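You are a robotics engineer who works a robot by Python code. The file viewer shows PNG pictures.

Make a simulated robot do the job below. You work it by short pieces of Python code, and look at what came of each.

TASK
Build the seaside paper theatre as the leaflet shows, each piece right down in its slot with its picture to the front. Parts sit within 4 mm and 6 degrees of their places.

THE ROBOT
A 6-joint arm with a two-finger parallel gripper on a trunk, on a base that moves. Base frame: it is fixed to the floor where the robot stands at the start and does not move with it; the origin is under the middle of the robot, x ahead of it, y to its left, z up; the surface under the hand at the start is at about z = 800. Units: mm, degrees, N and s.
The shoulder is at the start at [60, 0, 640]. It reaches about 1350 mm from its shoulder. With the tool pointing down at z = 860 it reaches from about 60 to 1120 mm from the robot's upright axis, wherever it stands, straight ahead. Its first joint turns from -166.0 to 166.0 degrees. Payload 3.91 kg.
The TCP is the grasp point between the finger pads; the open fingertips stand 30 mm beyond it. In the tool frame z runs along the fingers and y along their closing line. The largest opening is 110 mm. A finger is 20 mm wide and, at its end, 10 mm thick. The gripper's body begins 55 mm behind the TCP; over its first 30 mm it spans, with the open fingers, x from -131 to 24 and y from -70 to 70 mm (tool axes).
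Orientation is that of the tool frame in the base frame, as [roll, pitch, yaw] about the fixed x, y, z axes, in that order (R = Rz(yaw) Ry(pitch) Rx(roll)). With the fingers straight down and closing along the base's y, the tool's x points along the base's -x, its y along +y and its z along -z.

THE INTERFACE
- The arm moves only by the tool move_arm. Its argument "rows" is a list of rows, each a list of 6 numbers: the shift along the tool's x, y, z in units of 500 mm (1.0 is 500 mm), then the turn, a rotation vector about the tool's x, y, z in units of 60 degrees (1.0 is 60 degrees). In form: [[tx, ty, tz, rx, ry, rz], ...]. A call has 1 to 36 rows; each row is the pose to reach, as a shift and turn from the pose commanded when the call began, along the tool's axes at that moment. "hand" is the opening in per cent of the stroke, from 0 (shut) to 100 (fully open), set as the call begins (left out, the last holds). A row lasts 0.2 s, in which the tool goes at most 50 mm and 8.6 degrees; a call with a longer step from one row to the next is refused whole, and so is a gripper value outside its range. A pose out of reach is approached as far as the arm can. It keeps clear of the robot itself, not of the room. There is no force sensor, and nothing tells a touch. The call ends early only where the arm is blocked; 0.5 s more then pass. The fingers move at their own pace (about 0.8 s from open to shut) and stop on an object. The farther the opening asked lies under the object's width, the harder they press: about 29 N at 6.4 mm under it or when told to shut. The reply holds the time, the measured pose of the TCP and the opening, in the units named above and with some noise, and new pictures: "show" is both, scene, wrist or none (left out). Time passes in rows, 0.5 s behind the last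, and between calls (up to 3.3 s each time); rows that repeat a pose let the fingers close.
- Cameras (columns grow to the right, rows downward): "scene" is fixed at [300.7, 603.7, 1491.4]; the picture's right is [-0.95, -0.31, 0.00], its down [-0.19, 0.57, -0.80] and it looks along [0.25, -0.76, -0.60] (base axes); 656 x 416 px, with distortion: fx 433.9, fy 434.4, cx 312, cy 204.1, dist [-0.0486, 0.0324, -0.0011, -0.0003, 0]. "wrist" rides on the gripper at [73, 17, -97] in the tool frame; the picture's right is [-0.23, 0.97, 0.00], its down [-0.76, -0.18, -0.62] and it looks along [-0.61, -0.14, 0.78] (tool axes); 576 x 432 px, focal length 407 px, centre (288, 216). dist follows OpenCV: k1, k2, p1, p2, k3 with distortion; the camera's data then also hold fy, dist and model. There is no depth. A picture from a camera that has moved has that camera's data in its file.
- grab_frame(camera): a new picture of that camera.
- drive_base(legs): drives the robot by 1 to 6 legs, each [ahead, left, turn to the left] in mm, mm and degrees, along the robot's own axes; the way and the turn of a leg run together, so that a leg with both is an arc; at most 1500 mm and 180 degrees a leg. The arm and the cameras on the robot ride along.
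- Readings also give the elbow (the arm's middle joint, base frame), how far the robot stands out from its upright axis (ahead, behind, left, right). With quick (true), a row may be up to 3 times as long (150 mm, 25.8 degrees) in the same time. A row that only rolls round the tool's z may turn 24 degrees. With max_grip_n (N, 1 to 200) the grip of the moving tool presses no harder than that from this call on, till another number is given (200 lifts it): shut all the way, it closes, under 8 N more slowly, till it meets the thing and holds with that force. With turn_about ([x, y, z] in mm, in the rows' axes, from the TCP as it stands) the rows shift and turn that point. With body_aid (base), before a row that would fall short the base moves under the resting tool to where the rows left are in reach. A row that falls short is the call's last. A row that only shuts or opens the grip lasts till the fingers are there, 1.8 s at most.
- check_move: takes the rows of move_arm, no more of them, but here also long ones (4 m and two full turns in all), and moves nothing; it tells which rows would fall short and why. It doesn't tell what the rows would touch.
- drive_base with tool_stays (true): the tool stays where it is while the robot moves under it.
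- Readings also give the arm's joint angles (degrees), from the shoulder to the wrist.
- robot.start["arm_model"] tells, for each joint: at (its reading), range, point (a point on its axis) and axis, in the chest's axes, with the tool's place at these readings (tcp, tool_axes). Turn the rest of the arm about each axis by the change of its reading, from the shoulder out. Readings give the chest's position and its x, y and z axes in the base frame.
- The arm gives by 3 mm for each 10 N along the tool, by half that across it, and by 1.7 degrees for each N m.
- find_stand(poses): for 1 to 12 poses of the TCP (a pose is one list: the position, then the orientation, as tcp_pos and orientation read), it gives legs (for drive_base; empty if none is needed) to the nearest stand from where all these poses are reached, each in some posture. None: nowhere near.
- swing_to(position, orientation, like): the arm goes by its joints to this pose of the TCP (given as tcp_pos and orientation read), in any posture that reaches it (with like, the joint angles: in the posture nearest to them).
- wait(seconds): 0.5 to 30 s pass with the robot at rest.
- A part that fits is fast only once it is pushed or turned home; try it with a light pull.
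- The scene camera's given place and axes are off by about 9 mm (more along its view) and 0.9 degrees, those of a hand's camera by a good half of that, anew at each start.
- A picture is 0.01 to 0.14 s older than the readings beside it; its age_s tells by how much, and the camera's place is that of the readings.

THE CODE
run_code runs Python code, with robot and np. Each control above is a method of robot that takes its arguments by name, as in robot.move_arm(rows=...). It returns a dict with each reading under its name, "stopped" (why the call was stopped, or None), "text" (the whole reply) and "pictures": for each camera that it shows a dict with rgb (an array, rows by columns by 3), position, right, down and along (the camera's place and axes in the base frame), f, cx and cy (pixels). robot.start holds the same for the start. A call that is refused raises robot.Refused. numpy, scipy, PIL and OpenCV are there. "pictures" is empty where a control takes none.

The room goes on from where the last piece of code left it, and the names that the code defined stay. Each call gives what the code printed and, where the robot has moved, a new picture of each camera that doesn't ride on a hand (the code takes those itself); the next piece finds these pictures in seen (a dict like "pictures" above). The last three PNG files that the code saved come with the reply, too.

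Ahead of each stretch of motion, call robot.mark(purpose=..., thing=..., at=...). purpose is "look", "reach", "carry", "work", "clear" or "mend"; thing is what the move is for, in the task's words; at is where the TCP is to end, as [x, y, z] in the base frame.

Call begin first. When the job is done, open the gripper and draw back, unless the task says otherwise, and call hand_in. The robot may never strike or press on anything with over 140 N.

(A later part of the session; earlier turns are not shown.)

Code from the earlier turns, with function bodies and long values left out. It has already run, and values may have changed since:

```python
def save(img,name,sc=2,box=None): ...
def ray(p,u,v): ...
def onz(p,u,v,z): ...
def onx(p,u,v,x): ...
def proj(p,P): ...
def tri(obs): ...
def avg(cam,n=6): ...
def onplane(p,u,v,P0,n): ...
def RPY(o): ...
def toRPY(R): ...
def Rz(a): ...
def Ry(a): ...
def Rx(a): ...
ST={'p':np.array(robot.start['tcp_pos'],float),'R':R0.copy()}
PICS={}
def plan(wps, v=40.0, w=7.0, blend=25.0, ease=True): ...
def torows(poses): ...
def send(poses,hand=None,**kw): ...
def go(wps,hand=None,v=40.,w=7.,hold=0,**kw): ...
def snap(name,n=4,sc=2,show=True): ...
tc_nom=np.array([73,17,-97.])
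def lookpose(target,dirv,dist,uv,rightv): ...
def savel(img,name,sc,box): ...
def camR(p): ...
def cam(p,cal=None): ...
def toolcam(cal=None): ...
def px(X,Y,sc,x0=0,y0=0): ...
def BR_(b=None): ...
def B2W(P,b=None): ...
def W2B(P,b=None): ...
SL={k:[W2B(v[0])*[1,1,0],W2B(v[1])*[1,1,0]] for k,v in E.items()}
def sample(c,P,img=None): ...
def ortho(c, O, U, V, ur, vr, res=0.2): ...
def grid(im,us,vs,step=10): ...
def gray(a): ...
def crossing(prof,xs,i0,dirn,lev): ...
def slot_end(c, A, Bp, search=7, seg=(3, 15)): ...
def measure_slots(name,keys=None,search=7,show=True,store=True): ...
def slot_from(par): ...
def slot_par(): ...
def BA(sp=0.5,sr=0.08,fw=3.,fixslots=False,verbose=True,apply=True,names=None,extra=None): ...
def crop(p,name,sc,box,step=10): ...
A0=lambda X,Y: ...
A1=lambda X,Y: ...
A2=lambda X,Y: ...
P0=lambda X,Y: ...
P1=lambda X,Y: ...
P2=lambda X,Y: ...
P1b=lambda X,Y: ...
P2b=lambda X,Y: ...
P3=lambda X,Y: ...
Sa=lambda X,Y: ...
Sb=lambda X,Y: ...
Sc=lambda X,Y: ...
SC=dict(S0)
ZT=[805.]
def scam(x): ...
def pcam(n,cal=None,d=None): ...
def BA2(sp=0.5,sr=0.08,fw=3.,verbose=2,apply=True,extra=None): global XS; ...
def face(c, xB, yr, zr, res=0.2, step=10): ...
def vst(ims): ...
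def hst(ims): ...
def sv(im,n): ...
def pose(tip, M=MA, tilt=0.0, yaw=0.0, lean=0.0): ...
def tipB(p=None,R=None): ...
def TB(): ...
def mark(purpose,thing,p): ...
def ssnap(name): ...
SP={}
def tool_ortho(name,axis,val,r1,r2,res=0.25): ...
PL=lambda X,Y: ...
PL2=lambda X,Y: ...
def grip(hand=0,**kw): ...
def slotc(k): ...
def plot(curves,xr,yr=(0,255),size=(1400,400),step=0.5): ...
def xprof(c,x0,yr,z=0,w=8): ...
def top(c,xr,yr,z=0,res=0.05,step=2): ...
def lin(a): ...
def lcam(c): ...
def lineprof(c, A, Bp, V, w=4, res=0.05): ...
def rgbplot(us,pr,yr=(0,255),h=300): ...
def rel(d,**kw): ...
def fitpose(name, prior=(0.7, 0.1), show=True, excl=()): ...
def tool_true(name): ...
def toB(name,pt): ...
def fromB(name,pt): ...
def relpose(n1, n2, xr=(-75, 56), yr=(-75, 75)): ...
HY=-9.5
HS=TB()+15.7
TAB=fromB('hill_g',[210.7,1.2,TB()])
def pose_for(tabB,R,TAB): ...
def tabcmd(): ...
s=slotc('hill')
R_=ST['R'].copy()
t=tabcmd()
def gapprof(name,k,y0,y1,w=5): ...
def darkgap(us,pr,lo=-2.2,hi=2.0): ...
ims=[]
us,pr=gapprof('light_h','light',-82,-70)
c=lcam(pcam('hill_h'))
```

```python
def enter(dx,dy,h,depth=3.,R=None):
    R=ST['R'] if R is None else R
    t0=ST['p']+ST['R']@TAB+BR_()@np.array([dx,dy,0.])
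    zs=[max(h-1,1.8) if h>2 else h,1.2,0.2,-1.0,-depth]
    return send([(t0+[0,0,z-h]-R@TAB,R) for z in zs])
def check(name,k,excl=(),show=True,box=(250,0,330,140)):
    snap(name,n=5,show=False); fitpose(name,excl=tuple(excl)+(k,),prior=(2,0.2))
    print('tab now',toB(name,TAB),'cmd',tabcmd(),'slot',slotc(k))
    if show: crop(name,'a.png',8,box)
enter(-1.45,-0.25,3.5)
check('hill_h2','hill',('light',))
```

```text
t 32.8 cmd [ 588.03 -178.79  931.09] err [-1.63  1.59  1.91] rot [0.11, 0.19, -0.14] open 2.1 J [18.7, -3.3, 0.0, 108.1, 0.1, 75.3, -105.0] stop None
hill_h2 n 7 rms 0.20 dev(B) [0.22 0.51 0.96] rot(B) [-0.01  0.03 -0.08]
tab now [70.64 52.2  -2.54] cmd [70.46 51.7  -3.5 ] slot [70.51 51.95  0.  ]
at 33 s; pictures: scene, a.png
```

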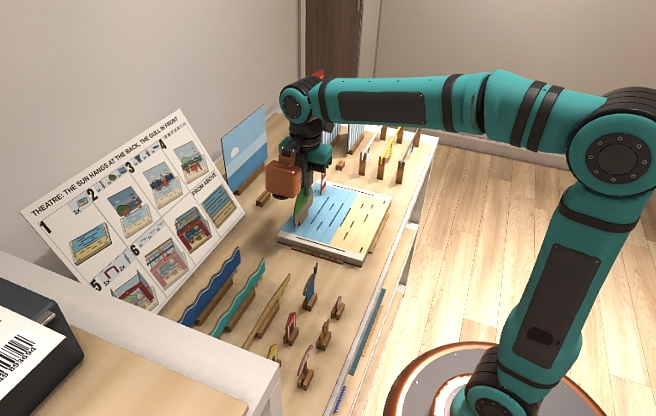

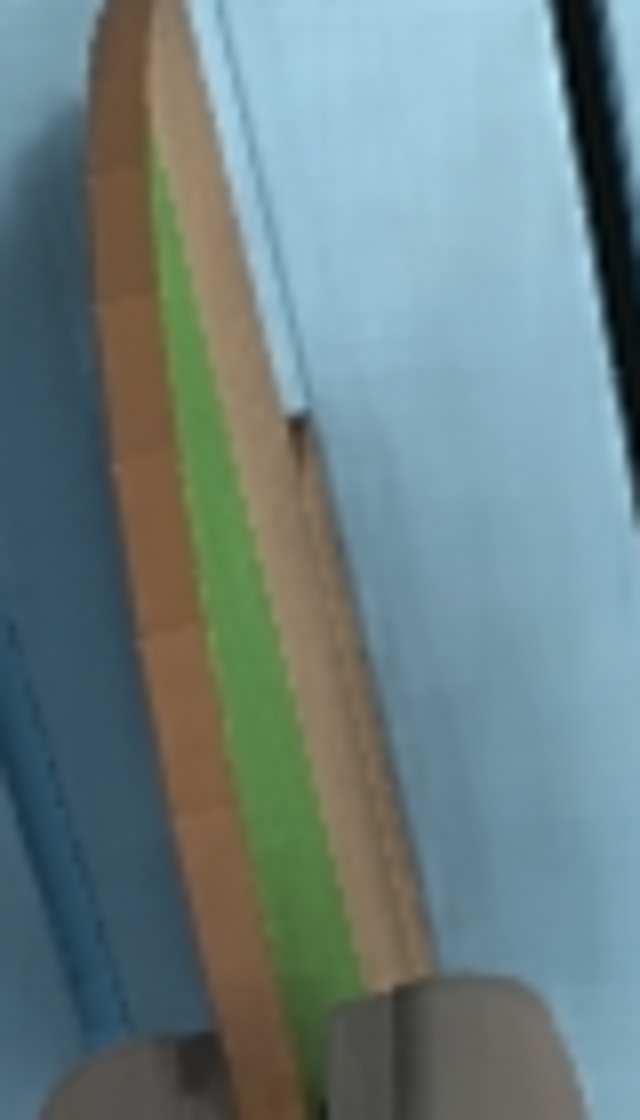

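```python
rel([0.1,0,-17.2],v=7)
check('hill_h3','hill',('light',))
c3=pcam('w3')
# leaflet: right edge and panel crossings seen in w3 and scene
La=lambda X,Y:(c3,*( (lambda u,v:(575-u,431-v))(*px(X,Y,3,0,110)) ))
Ls=lambda X,Y:(SC,*px(X,Y,5,10,100))
for a,b in [((865,562),(900,460)),((449,565),(752,585)),((965,182),(818,246)),((1207,217),(912,204)),((1250,716),(1062,420))]:
    X,e=tri([La(*a),Ls(*b)]); print(W2B(X),np.round(e,1))
print(W2B(onz(pcam('hill_h'),*px(152,320,2),ZT[0])))
```

```text
t 33.9 cmd [ 588.13 -178.8   913.89] err [-2.23  1.4   5.01] rot [-0.09, 0.21, -0.04] open 2.1 J [18.7, -3.1, 0.0, 109.4, -0.1, 73.7, -104.9] stop None
hill_h3 n 8 rms 0.29 dev(B) [-0.02  0.18  3.79] rot(B) [-0.05 -0.04 -0.09]
tab now [ 70.63  51.78 -16.92] cmd [ 70.56  51.7  -20.7 ] slot [70.51 51.95  0.  ]
[296.31 178.31 102.39] [1.1 1.1]
[297.82 279.57 102.89] [0.1 0.1]
[341.91 152.54 187.55] [0.1 0.1]
[337.07  90.72 179.53] [0.9 0.9]
[275.83  82.36  69.56] [1.3 1.3]
[228.73  71.64 -21.39]
at 34 s; pictures: scene, a.png
```

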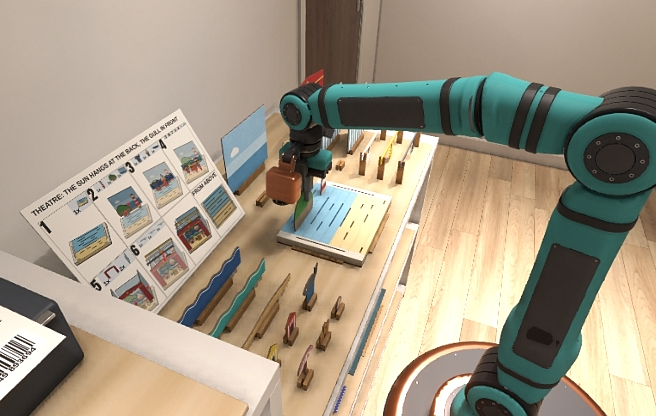

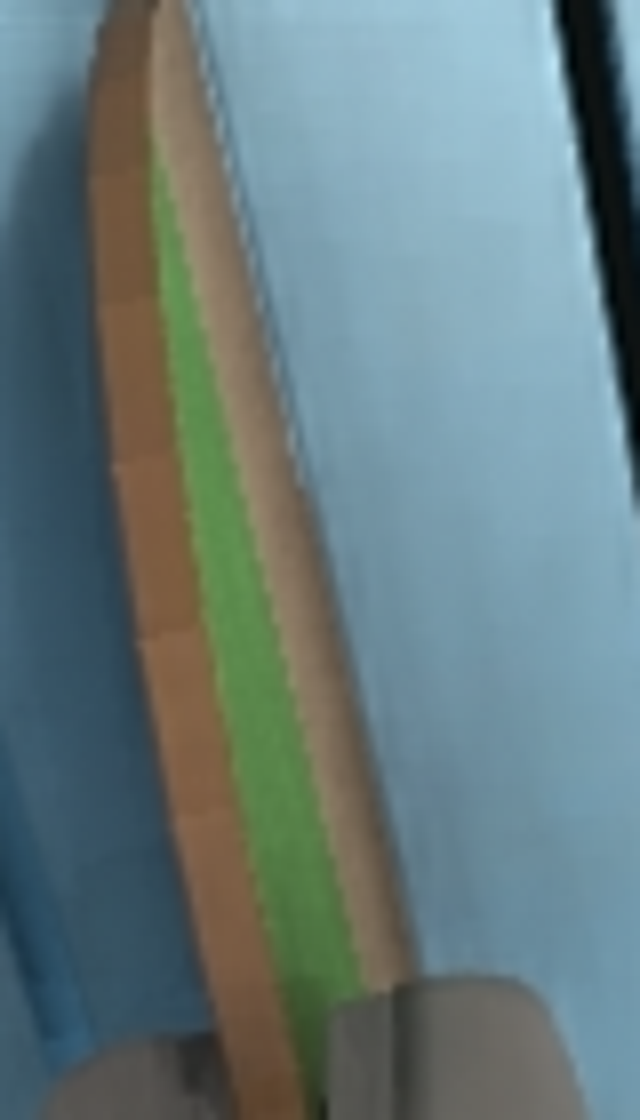

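```python
g=tipB()
mark('clear','hill',pose([g[0],g[1],100])[0])
grip(22)
SY=-39
mark('reach','sky',pose([294,SY,140])[0])
go([(*pose([g[0],g[1],98]),30),pose([110,25,150]),pose([255,SY+4,186]),(*pose([294,SY,180]),25)])
snap('sky_a',n=5,sc=2)
c=pcam('sky_a')
sv(hst([top(c,(304,276),(-50,20),HS,0.06),top(c,(304,276),(-90,-20),168,0.06)]),'c.png'); print(tipB())
```

```text
t 34.5 cmd [ 588.13 -178.8   913.89] err [-0.73  0.9   1.31] rot [-0.08, 0.31, -0.04] open 24.3 J [18.7, -3.0, 0.0, 109.6, -0.1, 73.4, -104.9] stop None
t 37.3 cmd [ 805.58 -272.65 1038.67] err [-3.28  0.45  1.03] rot [-0.08, 0.31, -0.04] open 24.3 J [20.1, 19.4, 0.0, 68.6, -0.1, 92.0, -106.3] stop None
[294. -39. 180.]
at 37 s; pictures: scene, sky_a.png, c.png
```

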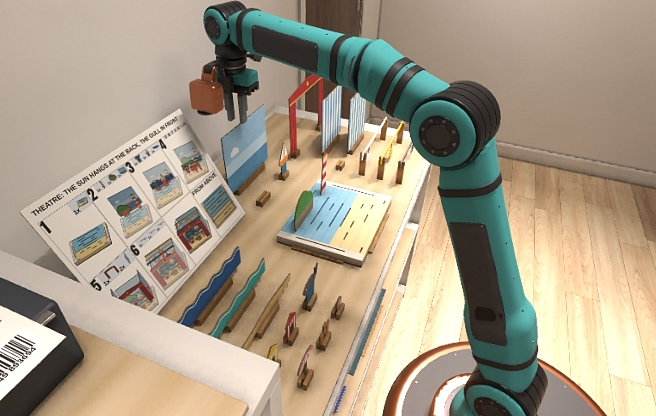

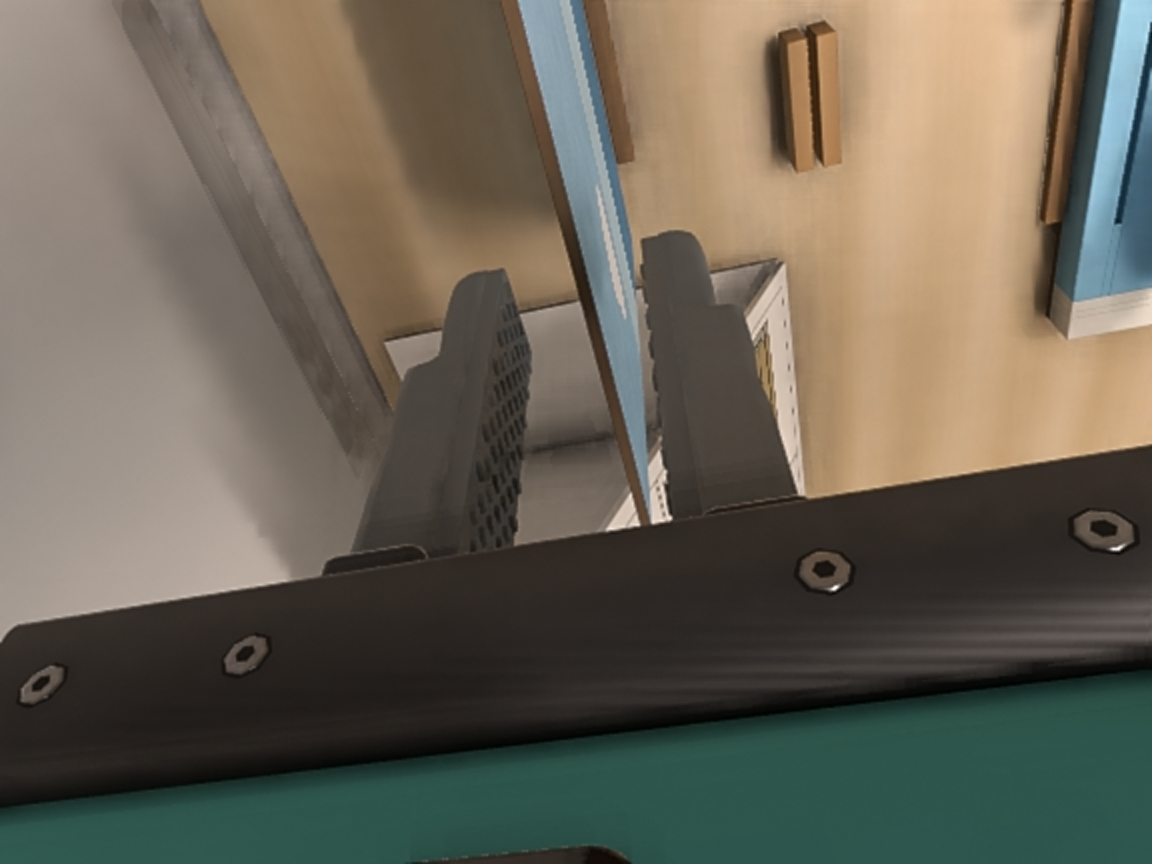

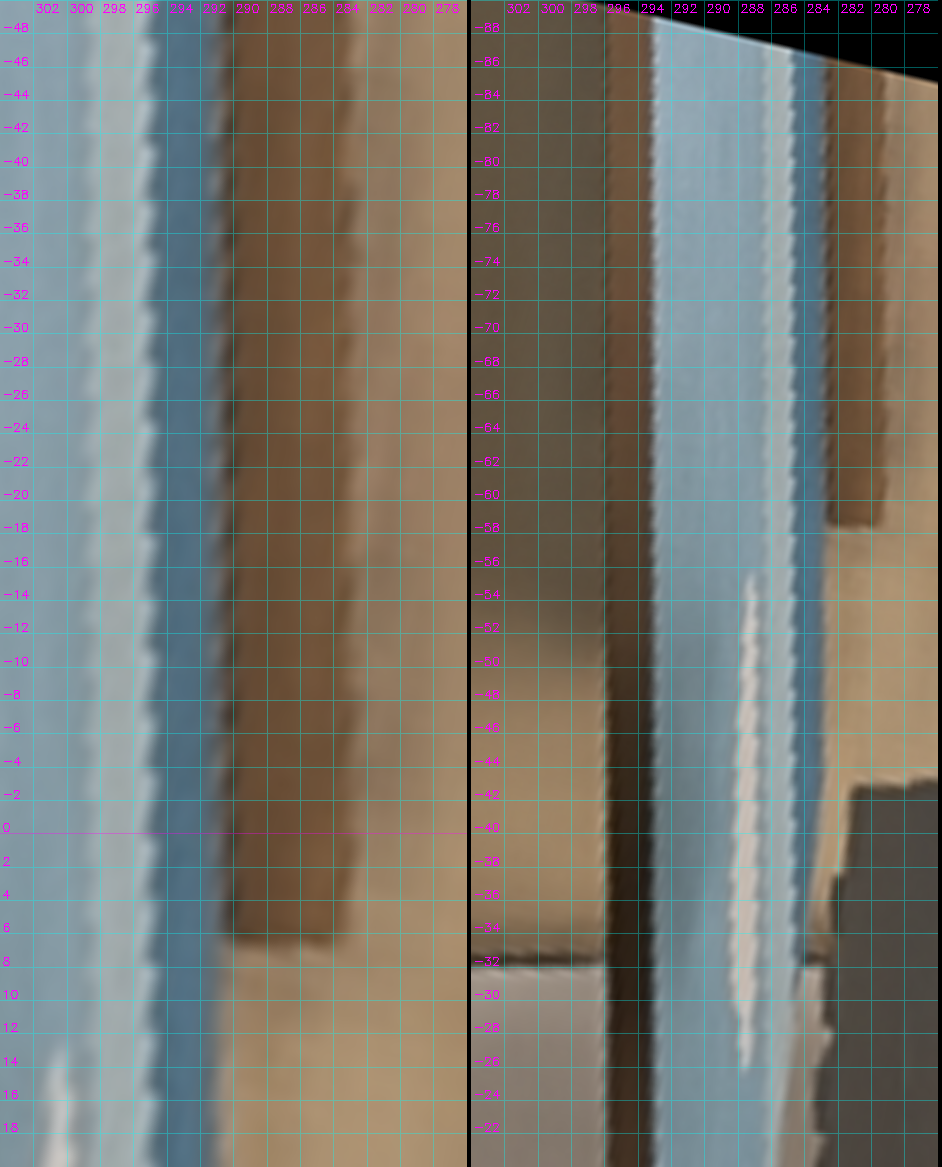

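```python
go([pose([292.7,SY,140])],v=25)
grip(0)
snap('sky_g',n=6,sc=2)
c=pcam('sky_g')
sv(hst([top(c,(304,276),(-50,20),HS,0.06),top(c,(304,276),(-90,-20),168,0.06),top(c,(225,195),(-35,35),HS,0.06)]),'c.png'); print(tipB())
```

```text
t 38.5 cmd [ 804.29 -272.56  998.67] err [-3.19  1.06  2.03] rot [-0.08, 0.31, -0.04] open 24.3 J [20.1, 19.0, 0.0, 73.3, -0.1, 87.6, -106.3] stop None
t 39.0 cmd [ 804.29 -272.56  998.67] err [-3.49  0.86  1.73] rot [0.03, 0.4, -0.04] open 2.6 J [20.1, 19.0, 0.0, 73.3, -0.1, 87.7, -106.3] stop None
[292.7 -39.  140. ]
at 39 s; pictures: scene, sky_g.png, c.png
```

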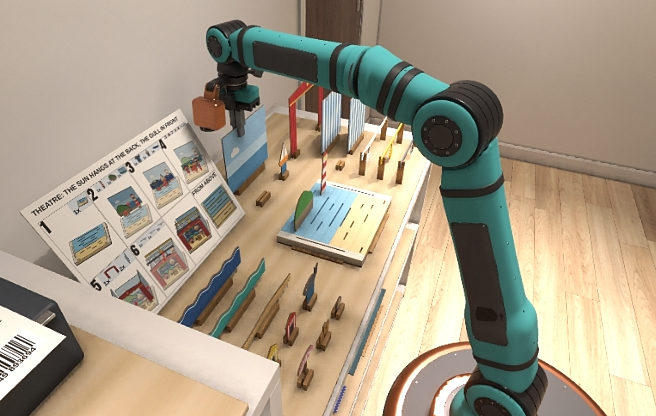

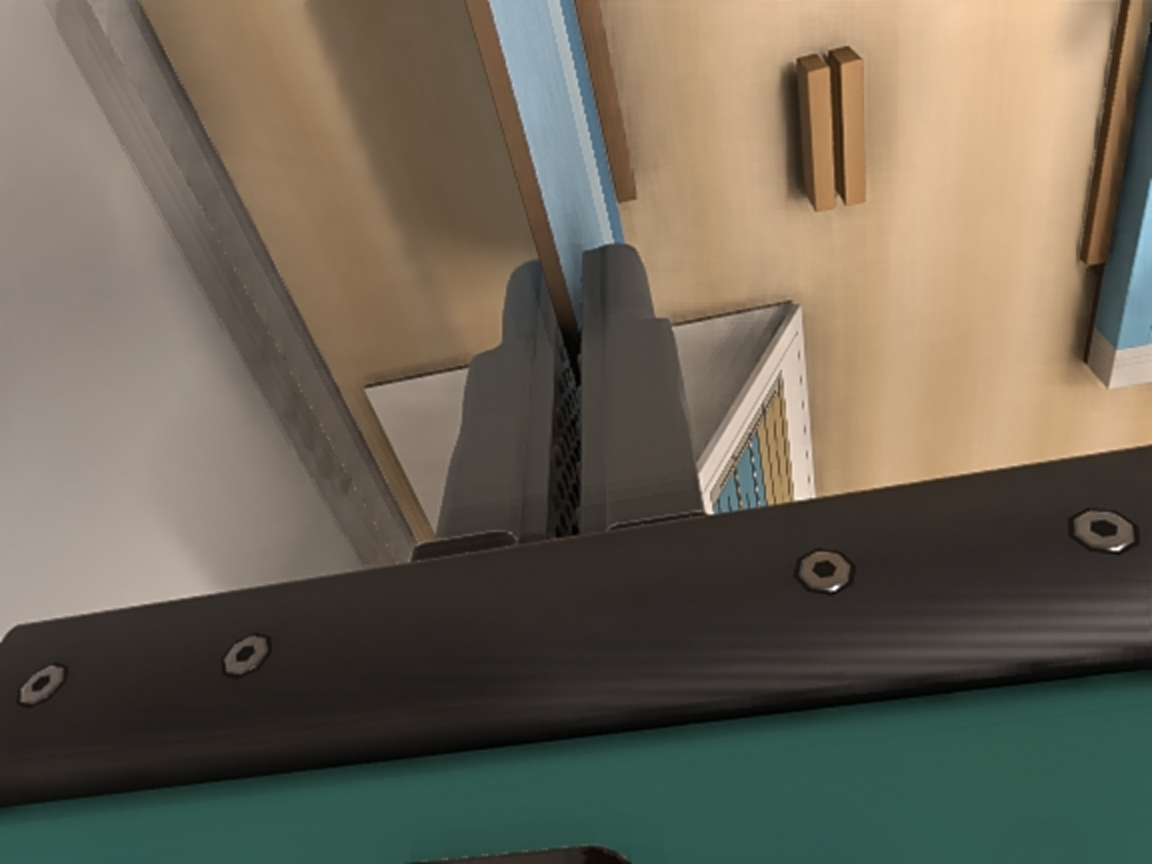

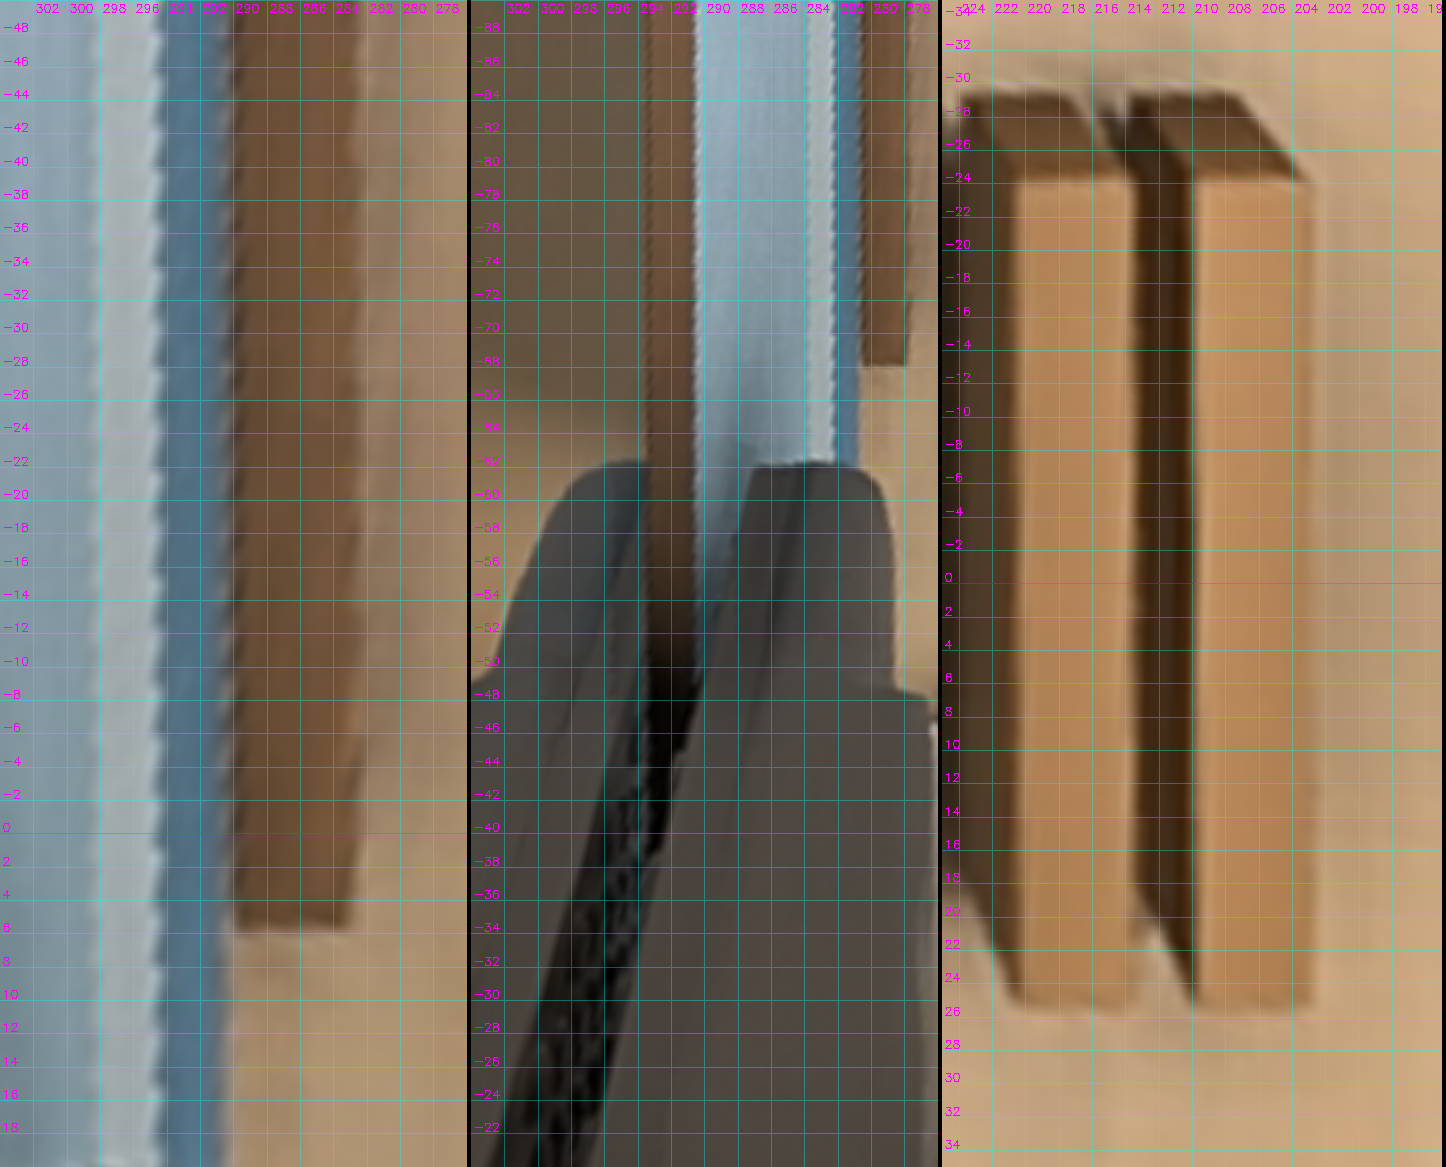

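```python
TABC=fromB('sky_g',[291.9,-68.9,TB()-0.8]); print(TABC); TABC[1]=0.35
TABF=TABC+[-75,0,0]; TAB=TABC
s=slotc('sky'); RA=ST['R'].copy(); t=tabcmd(); print(t,SL['sky'])
def tilted(a,R=None): return BR_()@Rx(a)@BR_().T@(RA if R is None else R)
mark('carry','sky backdrop',pose_for([s[0],s[1],-17],RA,TAB)[0])
Rt=tilted(-1.5)
go([(*pose_for(t+[0,0,24],RA,TAB),18),(*pose_for([t[0]-22,t[1]+6,88],RA,TAB),40),pose_for([240,t[1]+22,108],RA,TAB),pose_for([192,-25,106],RA,TAB),pose_for([106,-2,32],Rt,TAB),(*pose_for([s[0]+1.5,SL['sky'][1][1]-1.5,3],Rt,TABF),14)])
snap('sky_h',n=6,sc=2); _=measure_slots('sky_h',search=3); fitpose('sky_h',excl=('sky','hill','light'))
print('far corner',toB('sky_h',TABF),'near corner',toB('sky_h',TABC+[75,0,0]))
c=pcam('sky_h'); sv(hst([top(c,(102,84),(10,86),0,0.07)]),'c.png')
```

```text
[ 29.9    0.8  192.19]
[292.35 -68.9  -22.19] [array([ 92.46, -75.2 ,   0.  ]), array([92.46, 75.31,  0.  ])]
t 42.1 cmd [ 611.1  -186.94 1024.98] err [-2.2  -0.76  2.72] rot [-0.0, -0.0, 0.06] open 2.6 J [18.3, -2.0, 0.0, 96.8, -1.6, 84.7, -104.4] stop None
archL 0 d [0.64 0.52] w 2.81 c 183 [561.19  55.66]
archL 1 d [0.64 0.13] w 2.80 c 184 [557.19  80.2 ]
hutR 0 d [0.48 0.64] w 2.79 c 195 [494.74  18.6 ]
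hutR 1 d [0.45 0.31] w 2.78 c 190 [492.23  58.3 ]
waveG 1 d [0.19 0.62] w 2.90 c 177 [423.19  32.29]
whale 0 d [0.1  0.59] w 3.15 c 136 [390.3   24.47]
whale 1 d [0.07 0.43] w 3.11 c 134 [394.36  75.77]
waveB 1 d [-0.03  0.53] w 2.88 c 147 [362.25  61.3 ]
wallL 0 d [0.28 0.27] w 2.88 c 144 [511.39 101.86]
wallL 1 d [-0.11  0.44] w 2.88 c 138 [355.87 134.02]
sky_h n 10 rms 0.15 dev(B) [ 0.26 -0.83  1.37] rot(B) [-0.06  0.04 -0.03]
far corner [94.11 72.79  4.33] near corner [ 94.04 -77.16   8.41]
at 42 s; pictures: scene, sky_h.png, c.png
```

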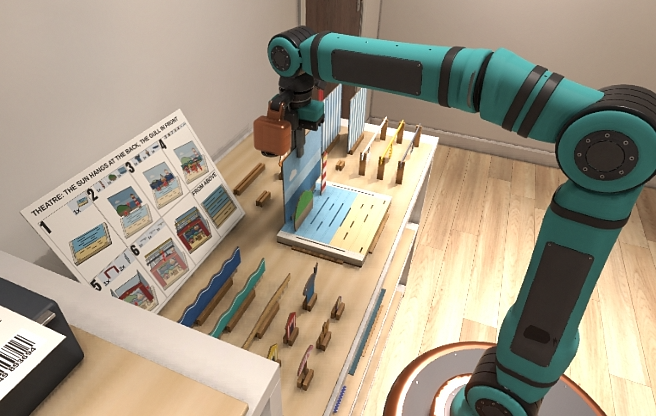

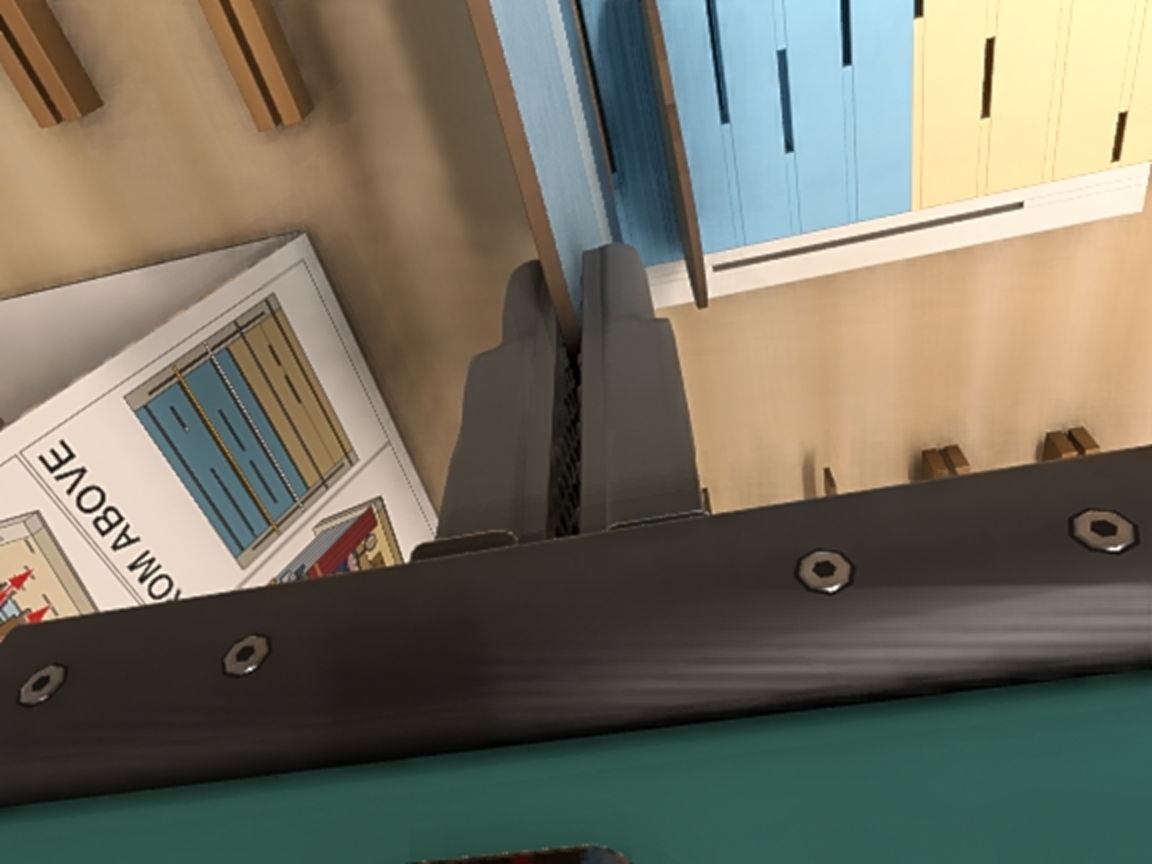

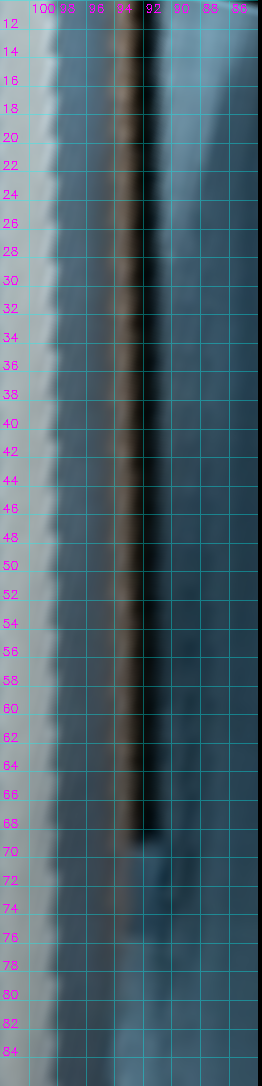

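```python
ims=[]
for y0,y1 in [(14,30),(32,48),(50,66)]:
    us,pr=gapprof('sky_h','sky',y0,y1); ims.append(rgbplot(us,pr,(0,60),250)); u=darkgap(us,pr); print(u,u[1]-u[0])
sv(vst(ims),'b.png')
im,us,vs=ortho(pcam('sky_h'),B2W([0,0,0]),BR_()[:,0],BR_()[:,1],(100,86),(56,90),0.03); sv(grid(im*2.2,us,vs,2),'c.png')
print(W2B(pcam('sky_h')['position']))
```

```text
(np.float64(-1.7004133841965945), np.float64(0.47376242784389694)) 2.1741758120404913
(np.float64(-1.730416581093988), np.float64(0.4736745888437363)) 2.2040911699377244
(np.float64(-1.686097581364551), np.float64(0.4723234042030727)) 2.1584209855676235
[ 76.57 -39.25 306.12]
at 42 s; pictures: b.png, c.png
```

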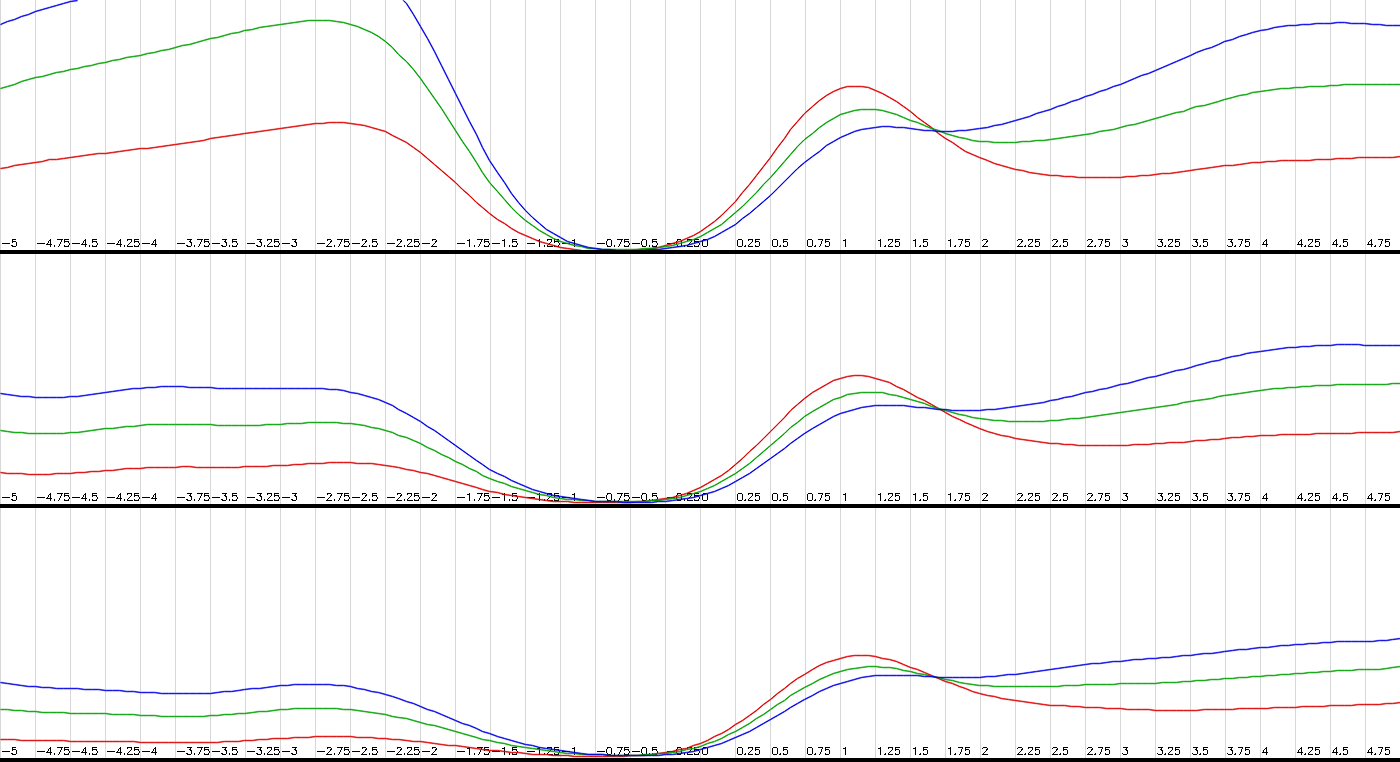

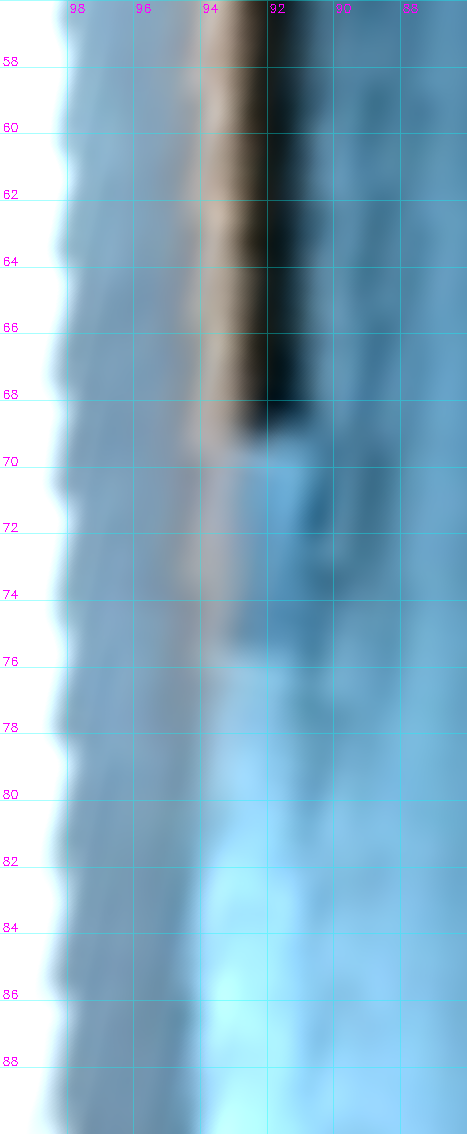

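```python
TAB=TABF
enter(-1.85,1.0,4.3,depth=2.4)
check('sky_h2','sky',('light','hill'),box=(270,0,350,140))
print('near',toB('sky_h2',TABC+[75,0,0]))
```

```text
t 43.4 cmd [ 609.32 -185.82 1018.28] err [-1.92  1.02 -0.18] rot [0.01, 0.1, 0.06] open 2.6 J [18.1, -2.2, 0.0, 97.8, -1.6, 83.9, -104.2] stop None
sky_h2 n 9 rms 0.12 dev(B) [0.52 0.22 0.05] rot(B) [-0.07  0.07 -0.06]
tab now [92.44 74.81 -3.69] cmd [92.11 74.81 -3.7 ] slot [92.46  0.06  0.  ]
near [ 92.28 -75.13   0.41]
at 43 s; pictures: scene, a.png
```

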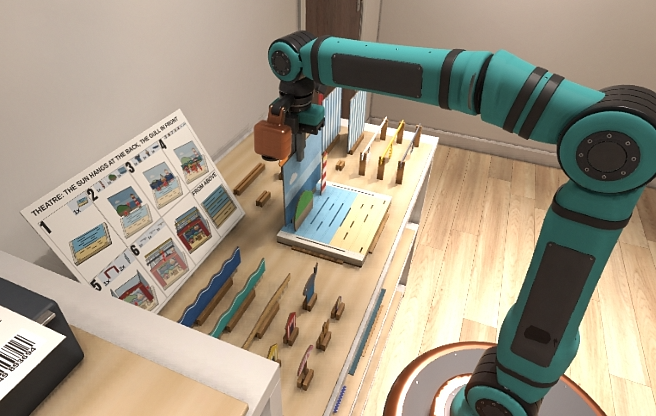

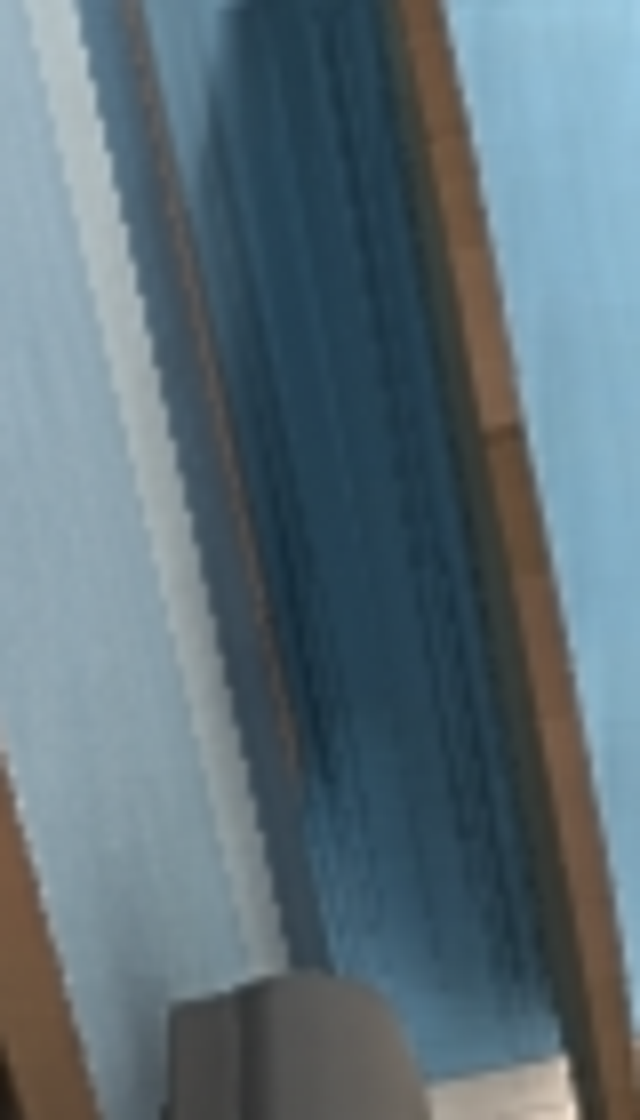

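```python
check('sky_h2b','sky',('light','hill'),show=False)
for n in ('sky_h','sky_h2','sky_h2b'):
    p=PICS[n]; print(n,p['pos_sd'],BR_().T@(p['position']-p['cmd_p']-p['cmd_R']@tc_nom))
```

```text
sky_h2b n 9 rms 0.13 dev(B) [0.52 0.21 0.05] rot(B) [-0.06  0.07 -0.06]
tab now [92.44 74.81 -3.7 ] cmd [92.11 74.81 -3.7 ] slot [92.46  0.06  0.  ]
sky_h [0. 0. 0.] [-2.86  0.62  4.34]
sky_h2 [0. 0. 0.] [-1.92  1.26  1.44]
sky_h2b [0. 0. 0.] [-1.92  1.26  1.44]
at 43 s; pictures: none, as the robot has not moved
```

```python
t=tabcmd()
send([pose_for(t+[0.1,0.8,0.2],Rt,TAB),pose_for(t+[0.1,0.9,0.2],Rt,TAB),pose_for(t+[0.1,0.8,0],tilted(-1.0),TAB),pose_for(t+[0.1,0.6,-0.5],tilted(-0.5),TAB),pose_for(t+[0.1,0.4,-1.3],RA,TAB)])
check('sky_h3','sky',('light','hill'),show=False); print('near',toB('sky_h3',TABC+[75,0,0]))
```

```text
t 44.9 cmd [ 609.12 -190.46 1015.86] err [-1.92  1.26  1.04] rot [-0.01, -0.1, 0.06] open 2.6 J [19.2, -2.0, 0.0, 97.8, 0.0, 84.0, -105.5] stop None
sky_h3 n 9 rms 0.13 dev(B) [0.47 0.11 0.57] rot(B) [-0.07 -0.06  0.05]
tab now [92.83 75.1  -4.49] cmd [92.21 75.21 -5.  ] slot [92.46  0.06  0.  ]
near [ 92.96 -74.9   -4.32]
at 45 s; pictures: scene
```

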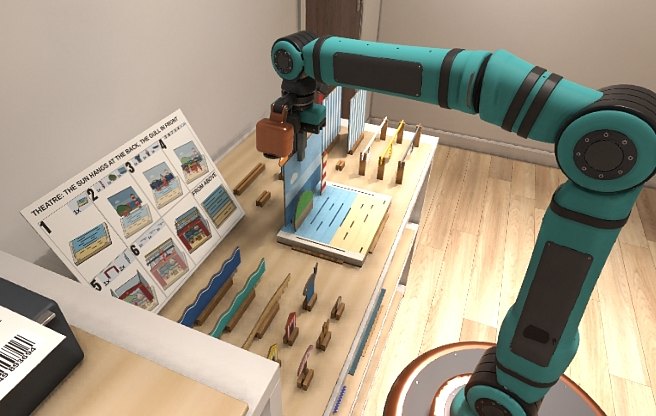

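```python
rel([0,0,-15.3],v=7)
check('sky_h4','sky',('light','hill'),box=(270,0,350,140)); print('near',toB('sky_h4',TABC+[75,0,0]))
def FK_elbow(r): return W2B(r['elbow'])
print(W2B(ST['r']['elbow']),W2B([61,0,639]))
# shelf at the left, from w2
c2=pcam('w2')
for q in [(1268,0),(1195,220),(1125,410),(1060,612)]: print('shelf foot',W2B(onz(c2,*px(*q,2.5),ZT[0])))
for z in (900,1000,1100,1200): print(z,W2B(onz(SC,697/2.5,910/2.5,z)),W2B(onz(SC,0,630/2.5,z)))
```

```text
t 45.9 cmd [ 609.12 -190.46 1000.56] err [-4.02  1.66  2.84] rot [-0.11, -0.19, 0.06] open 2.6 J [19.1, -2.1, 0.0, 99.3, 0.0, 82.4, -105.4] stop None
sky_h4 n 8 rms 0.14 dev(B) [-0.22  0.29  2.33] rot(B) [-0.1  -0.17  0.04]
tab now [ 92.55  75.16 -18.05] cmd [ 92.21  75.21 -20.3 ] slot [92.46  0.06  0.  ]
near [ 92.66 -74.84 -17.78]
[-443.59  176.09  403.63] [-466.87  184.18 -189.67]
shelf foot [-104.49  499.32  -21.39]
shelf foot [-33.11 499.99 -21.39]
shelf foot [ 54.64 498.   -21.39]
shelf foot [196.43 499.62 -21.39]
900 [-72.36 470.36  71.33] [550.67 472.65  71.33]
1000 [-103.68  525.68  171.33] [416.16 527.6  171.33]
1100 [-135.01  581.01  271.33] [281.65 582.54 271.33]
1200 [-166.33  636.33  371.33] [147.14 637.49 371.33]
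at 46 s; pictures: scene, a.png
```

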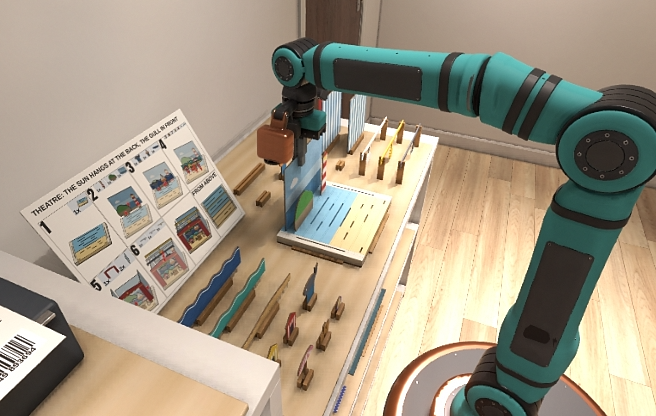

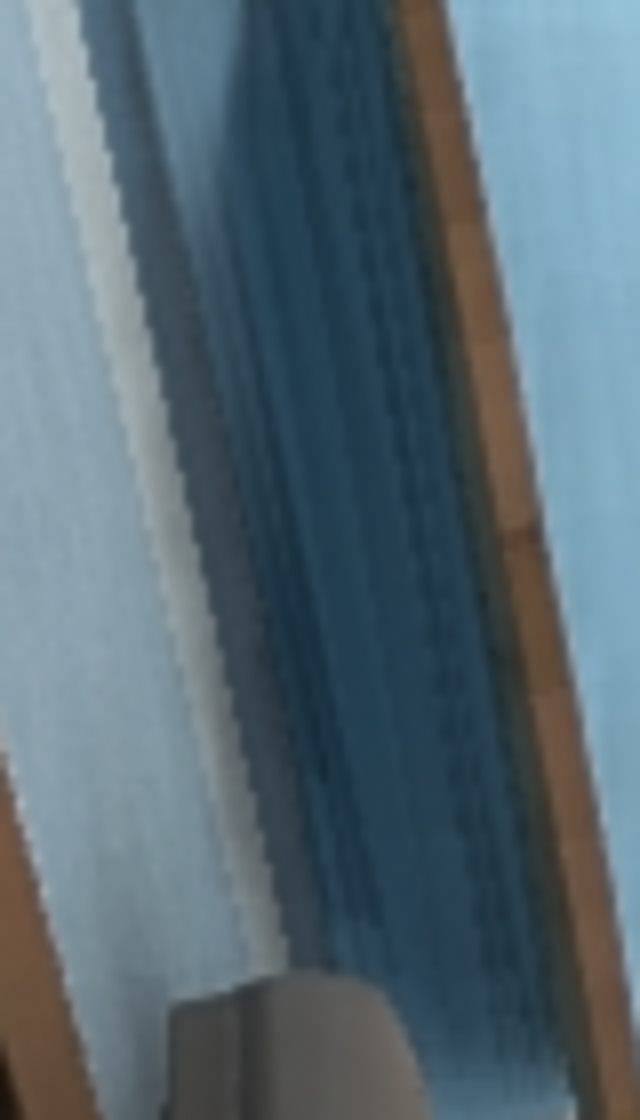

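```python
crop(SP['light_a'],None,1,(0,0,10,10))
c=ssnap('sky_done')
crop(c,'a.png',10,(280,60,430,200))
crop('w0','b.png',5,(0,0,220,320))
crop('w1','c.png',6,(0,0,130,260))
```

```text
at 46 s; pictures: a.png, b.png, c.png
```

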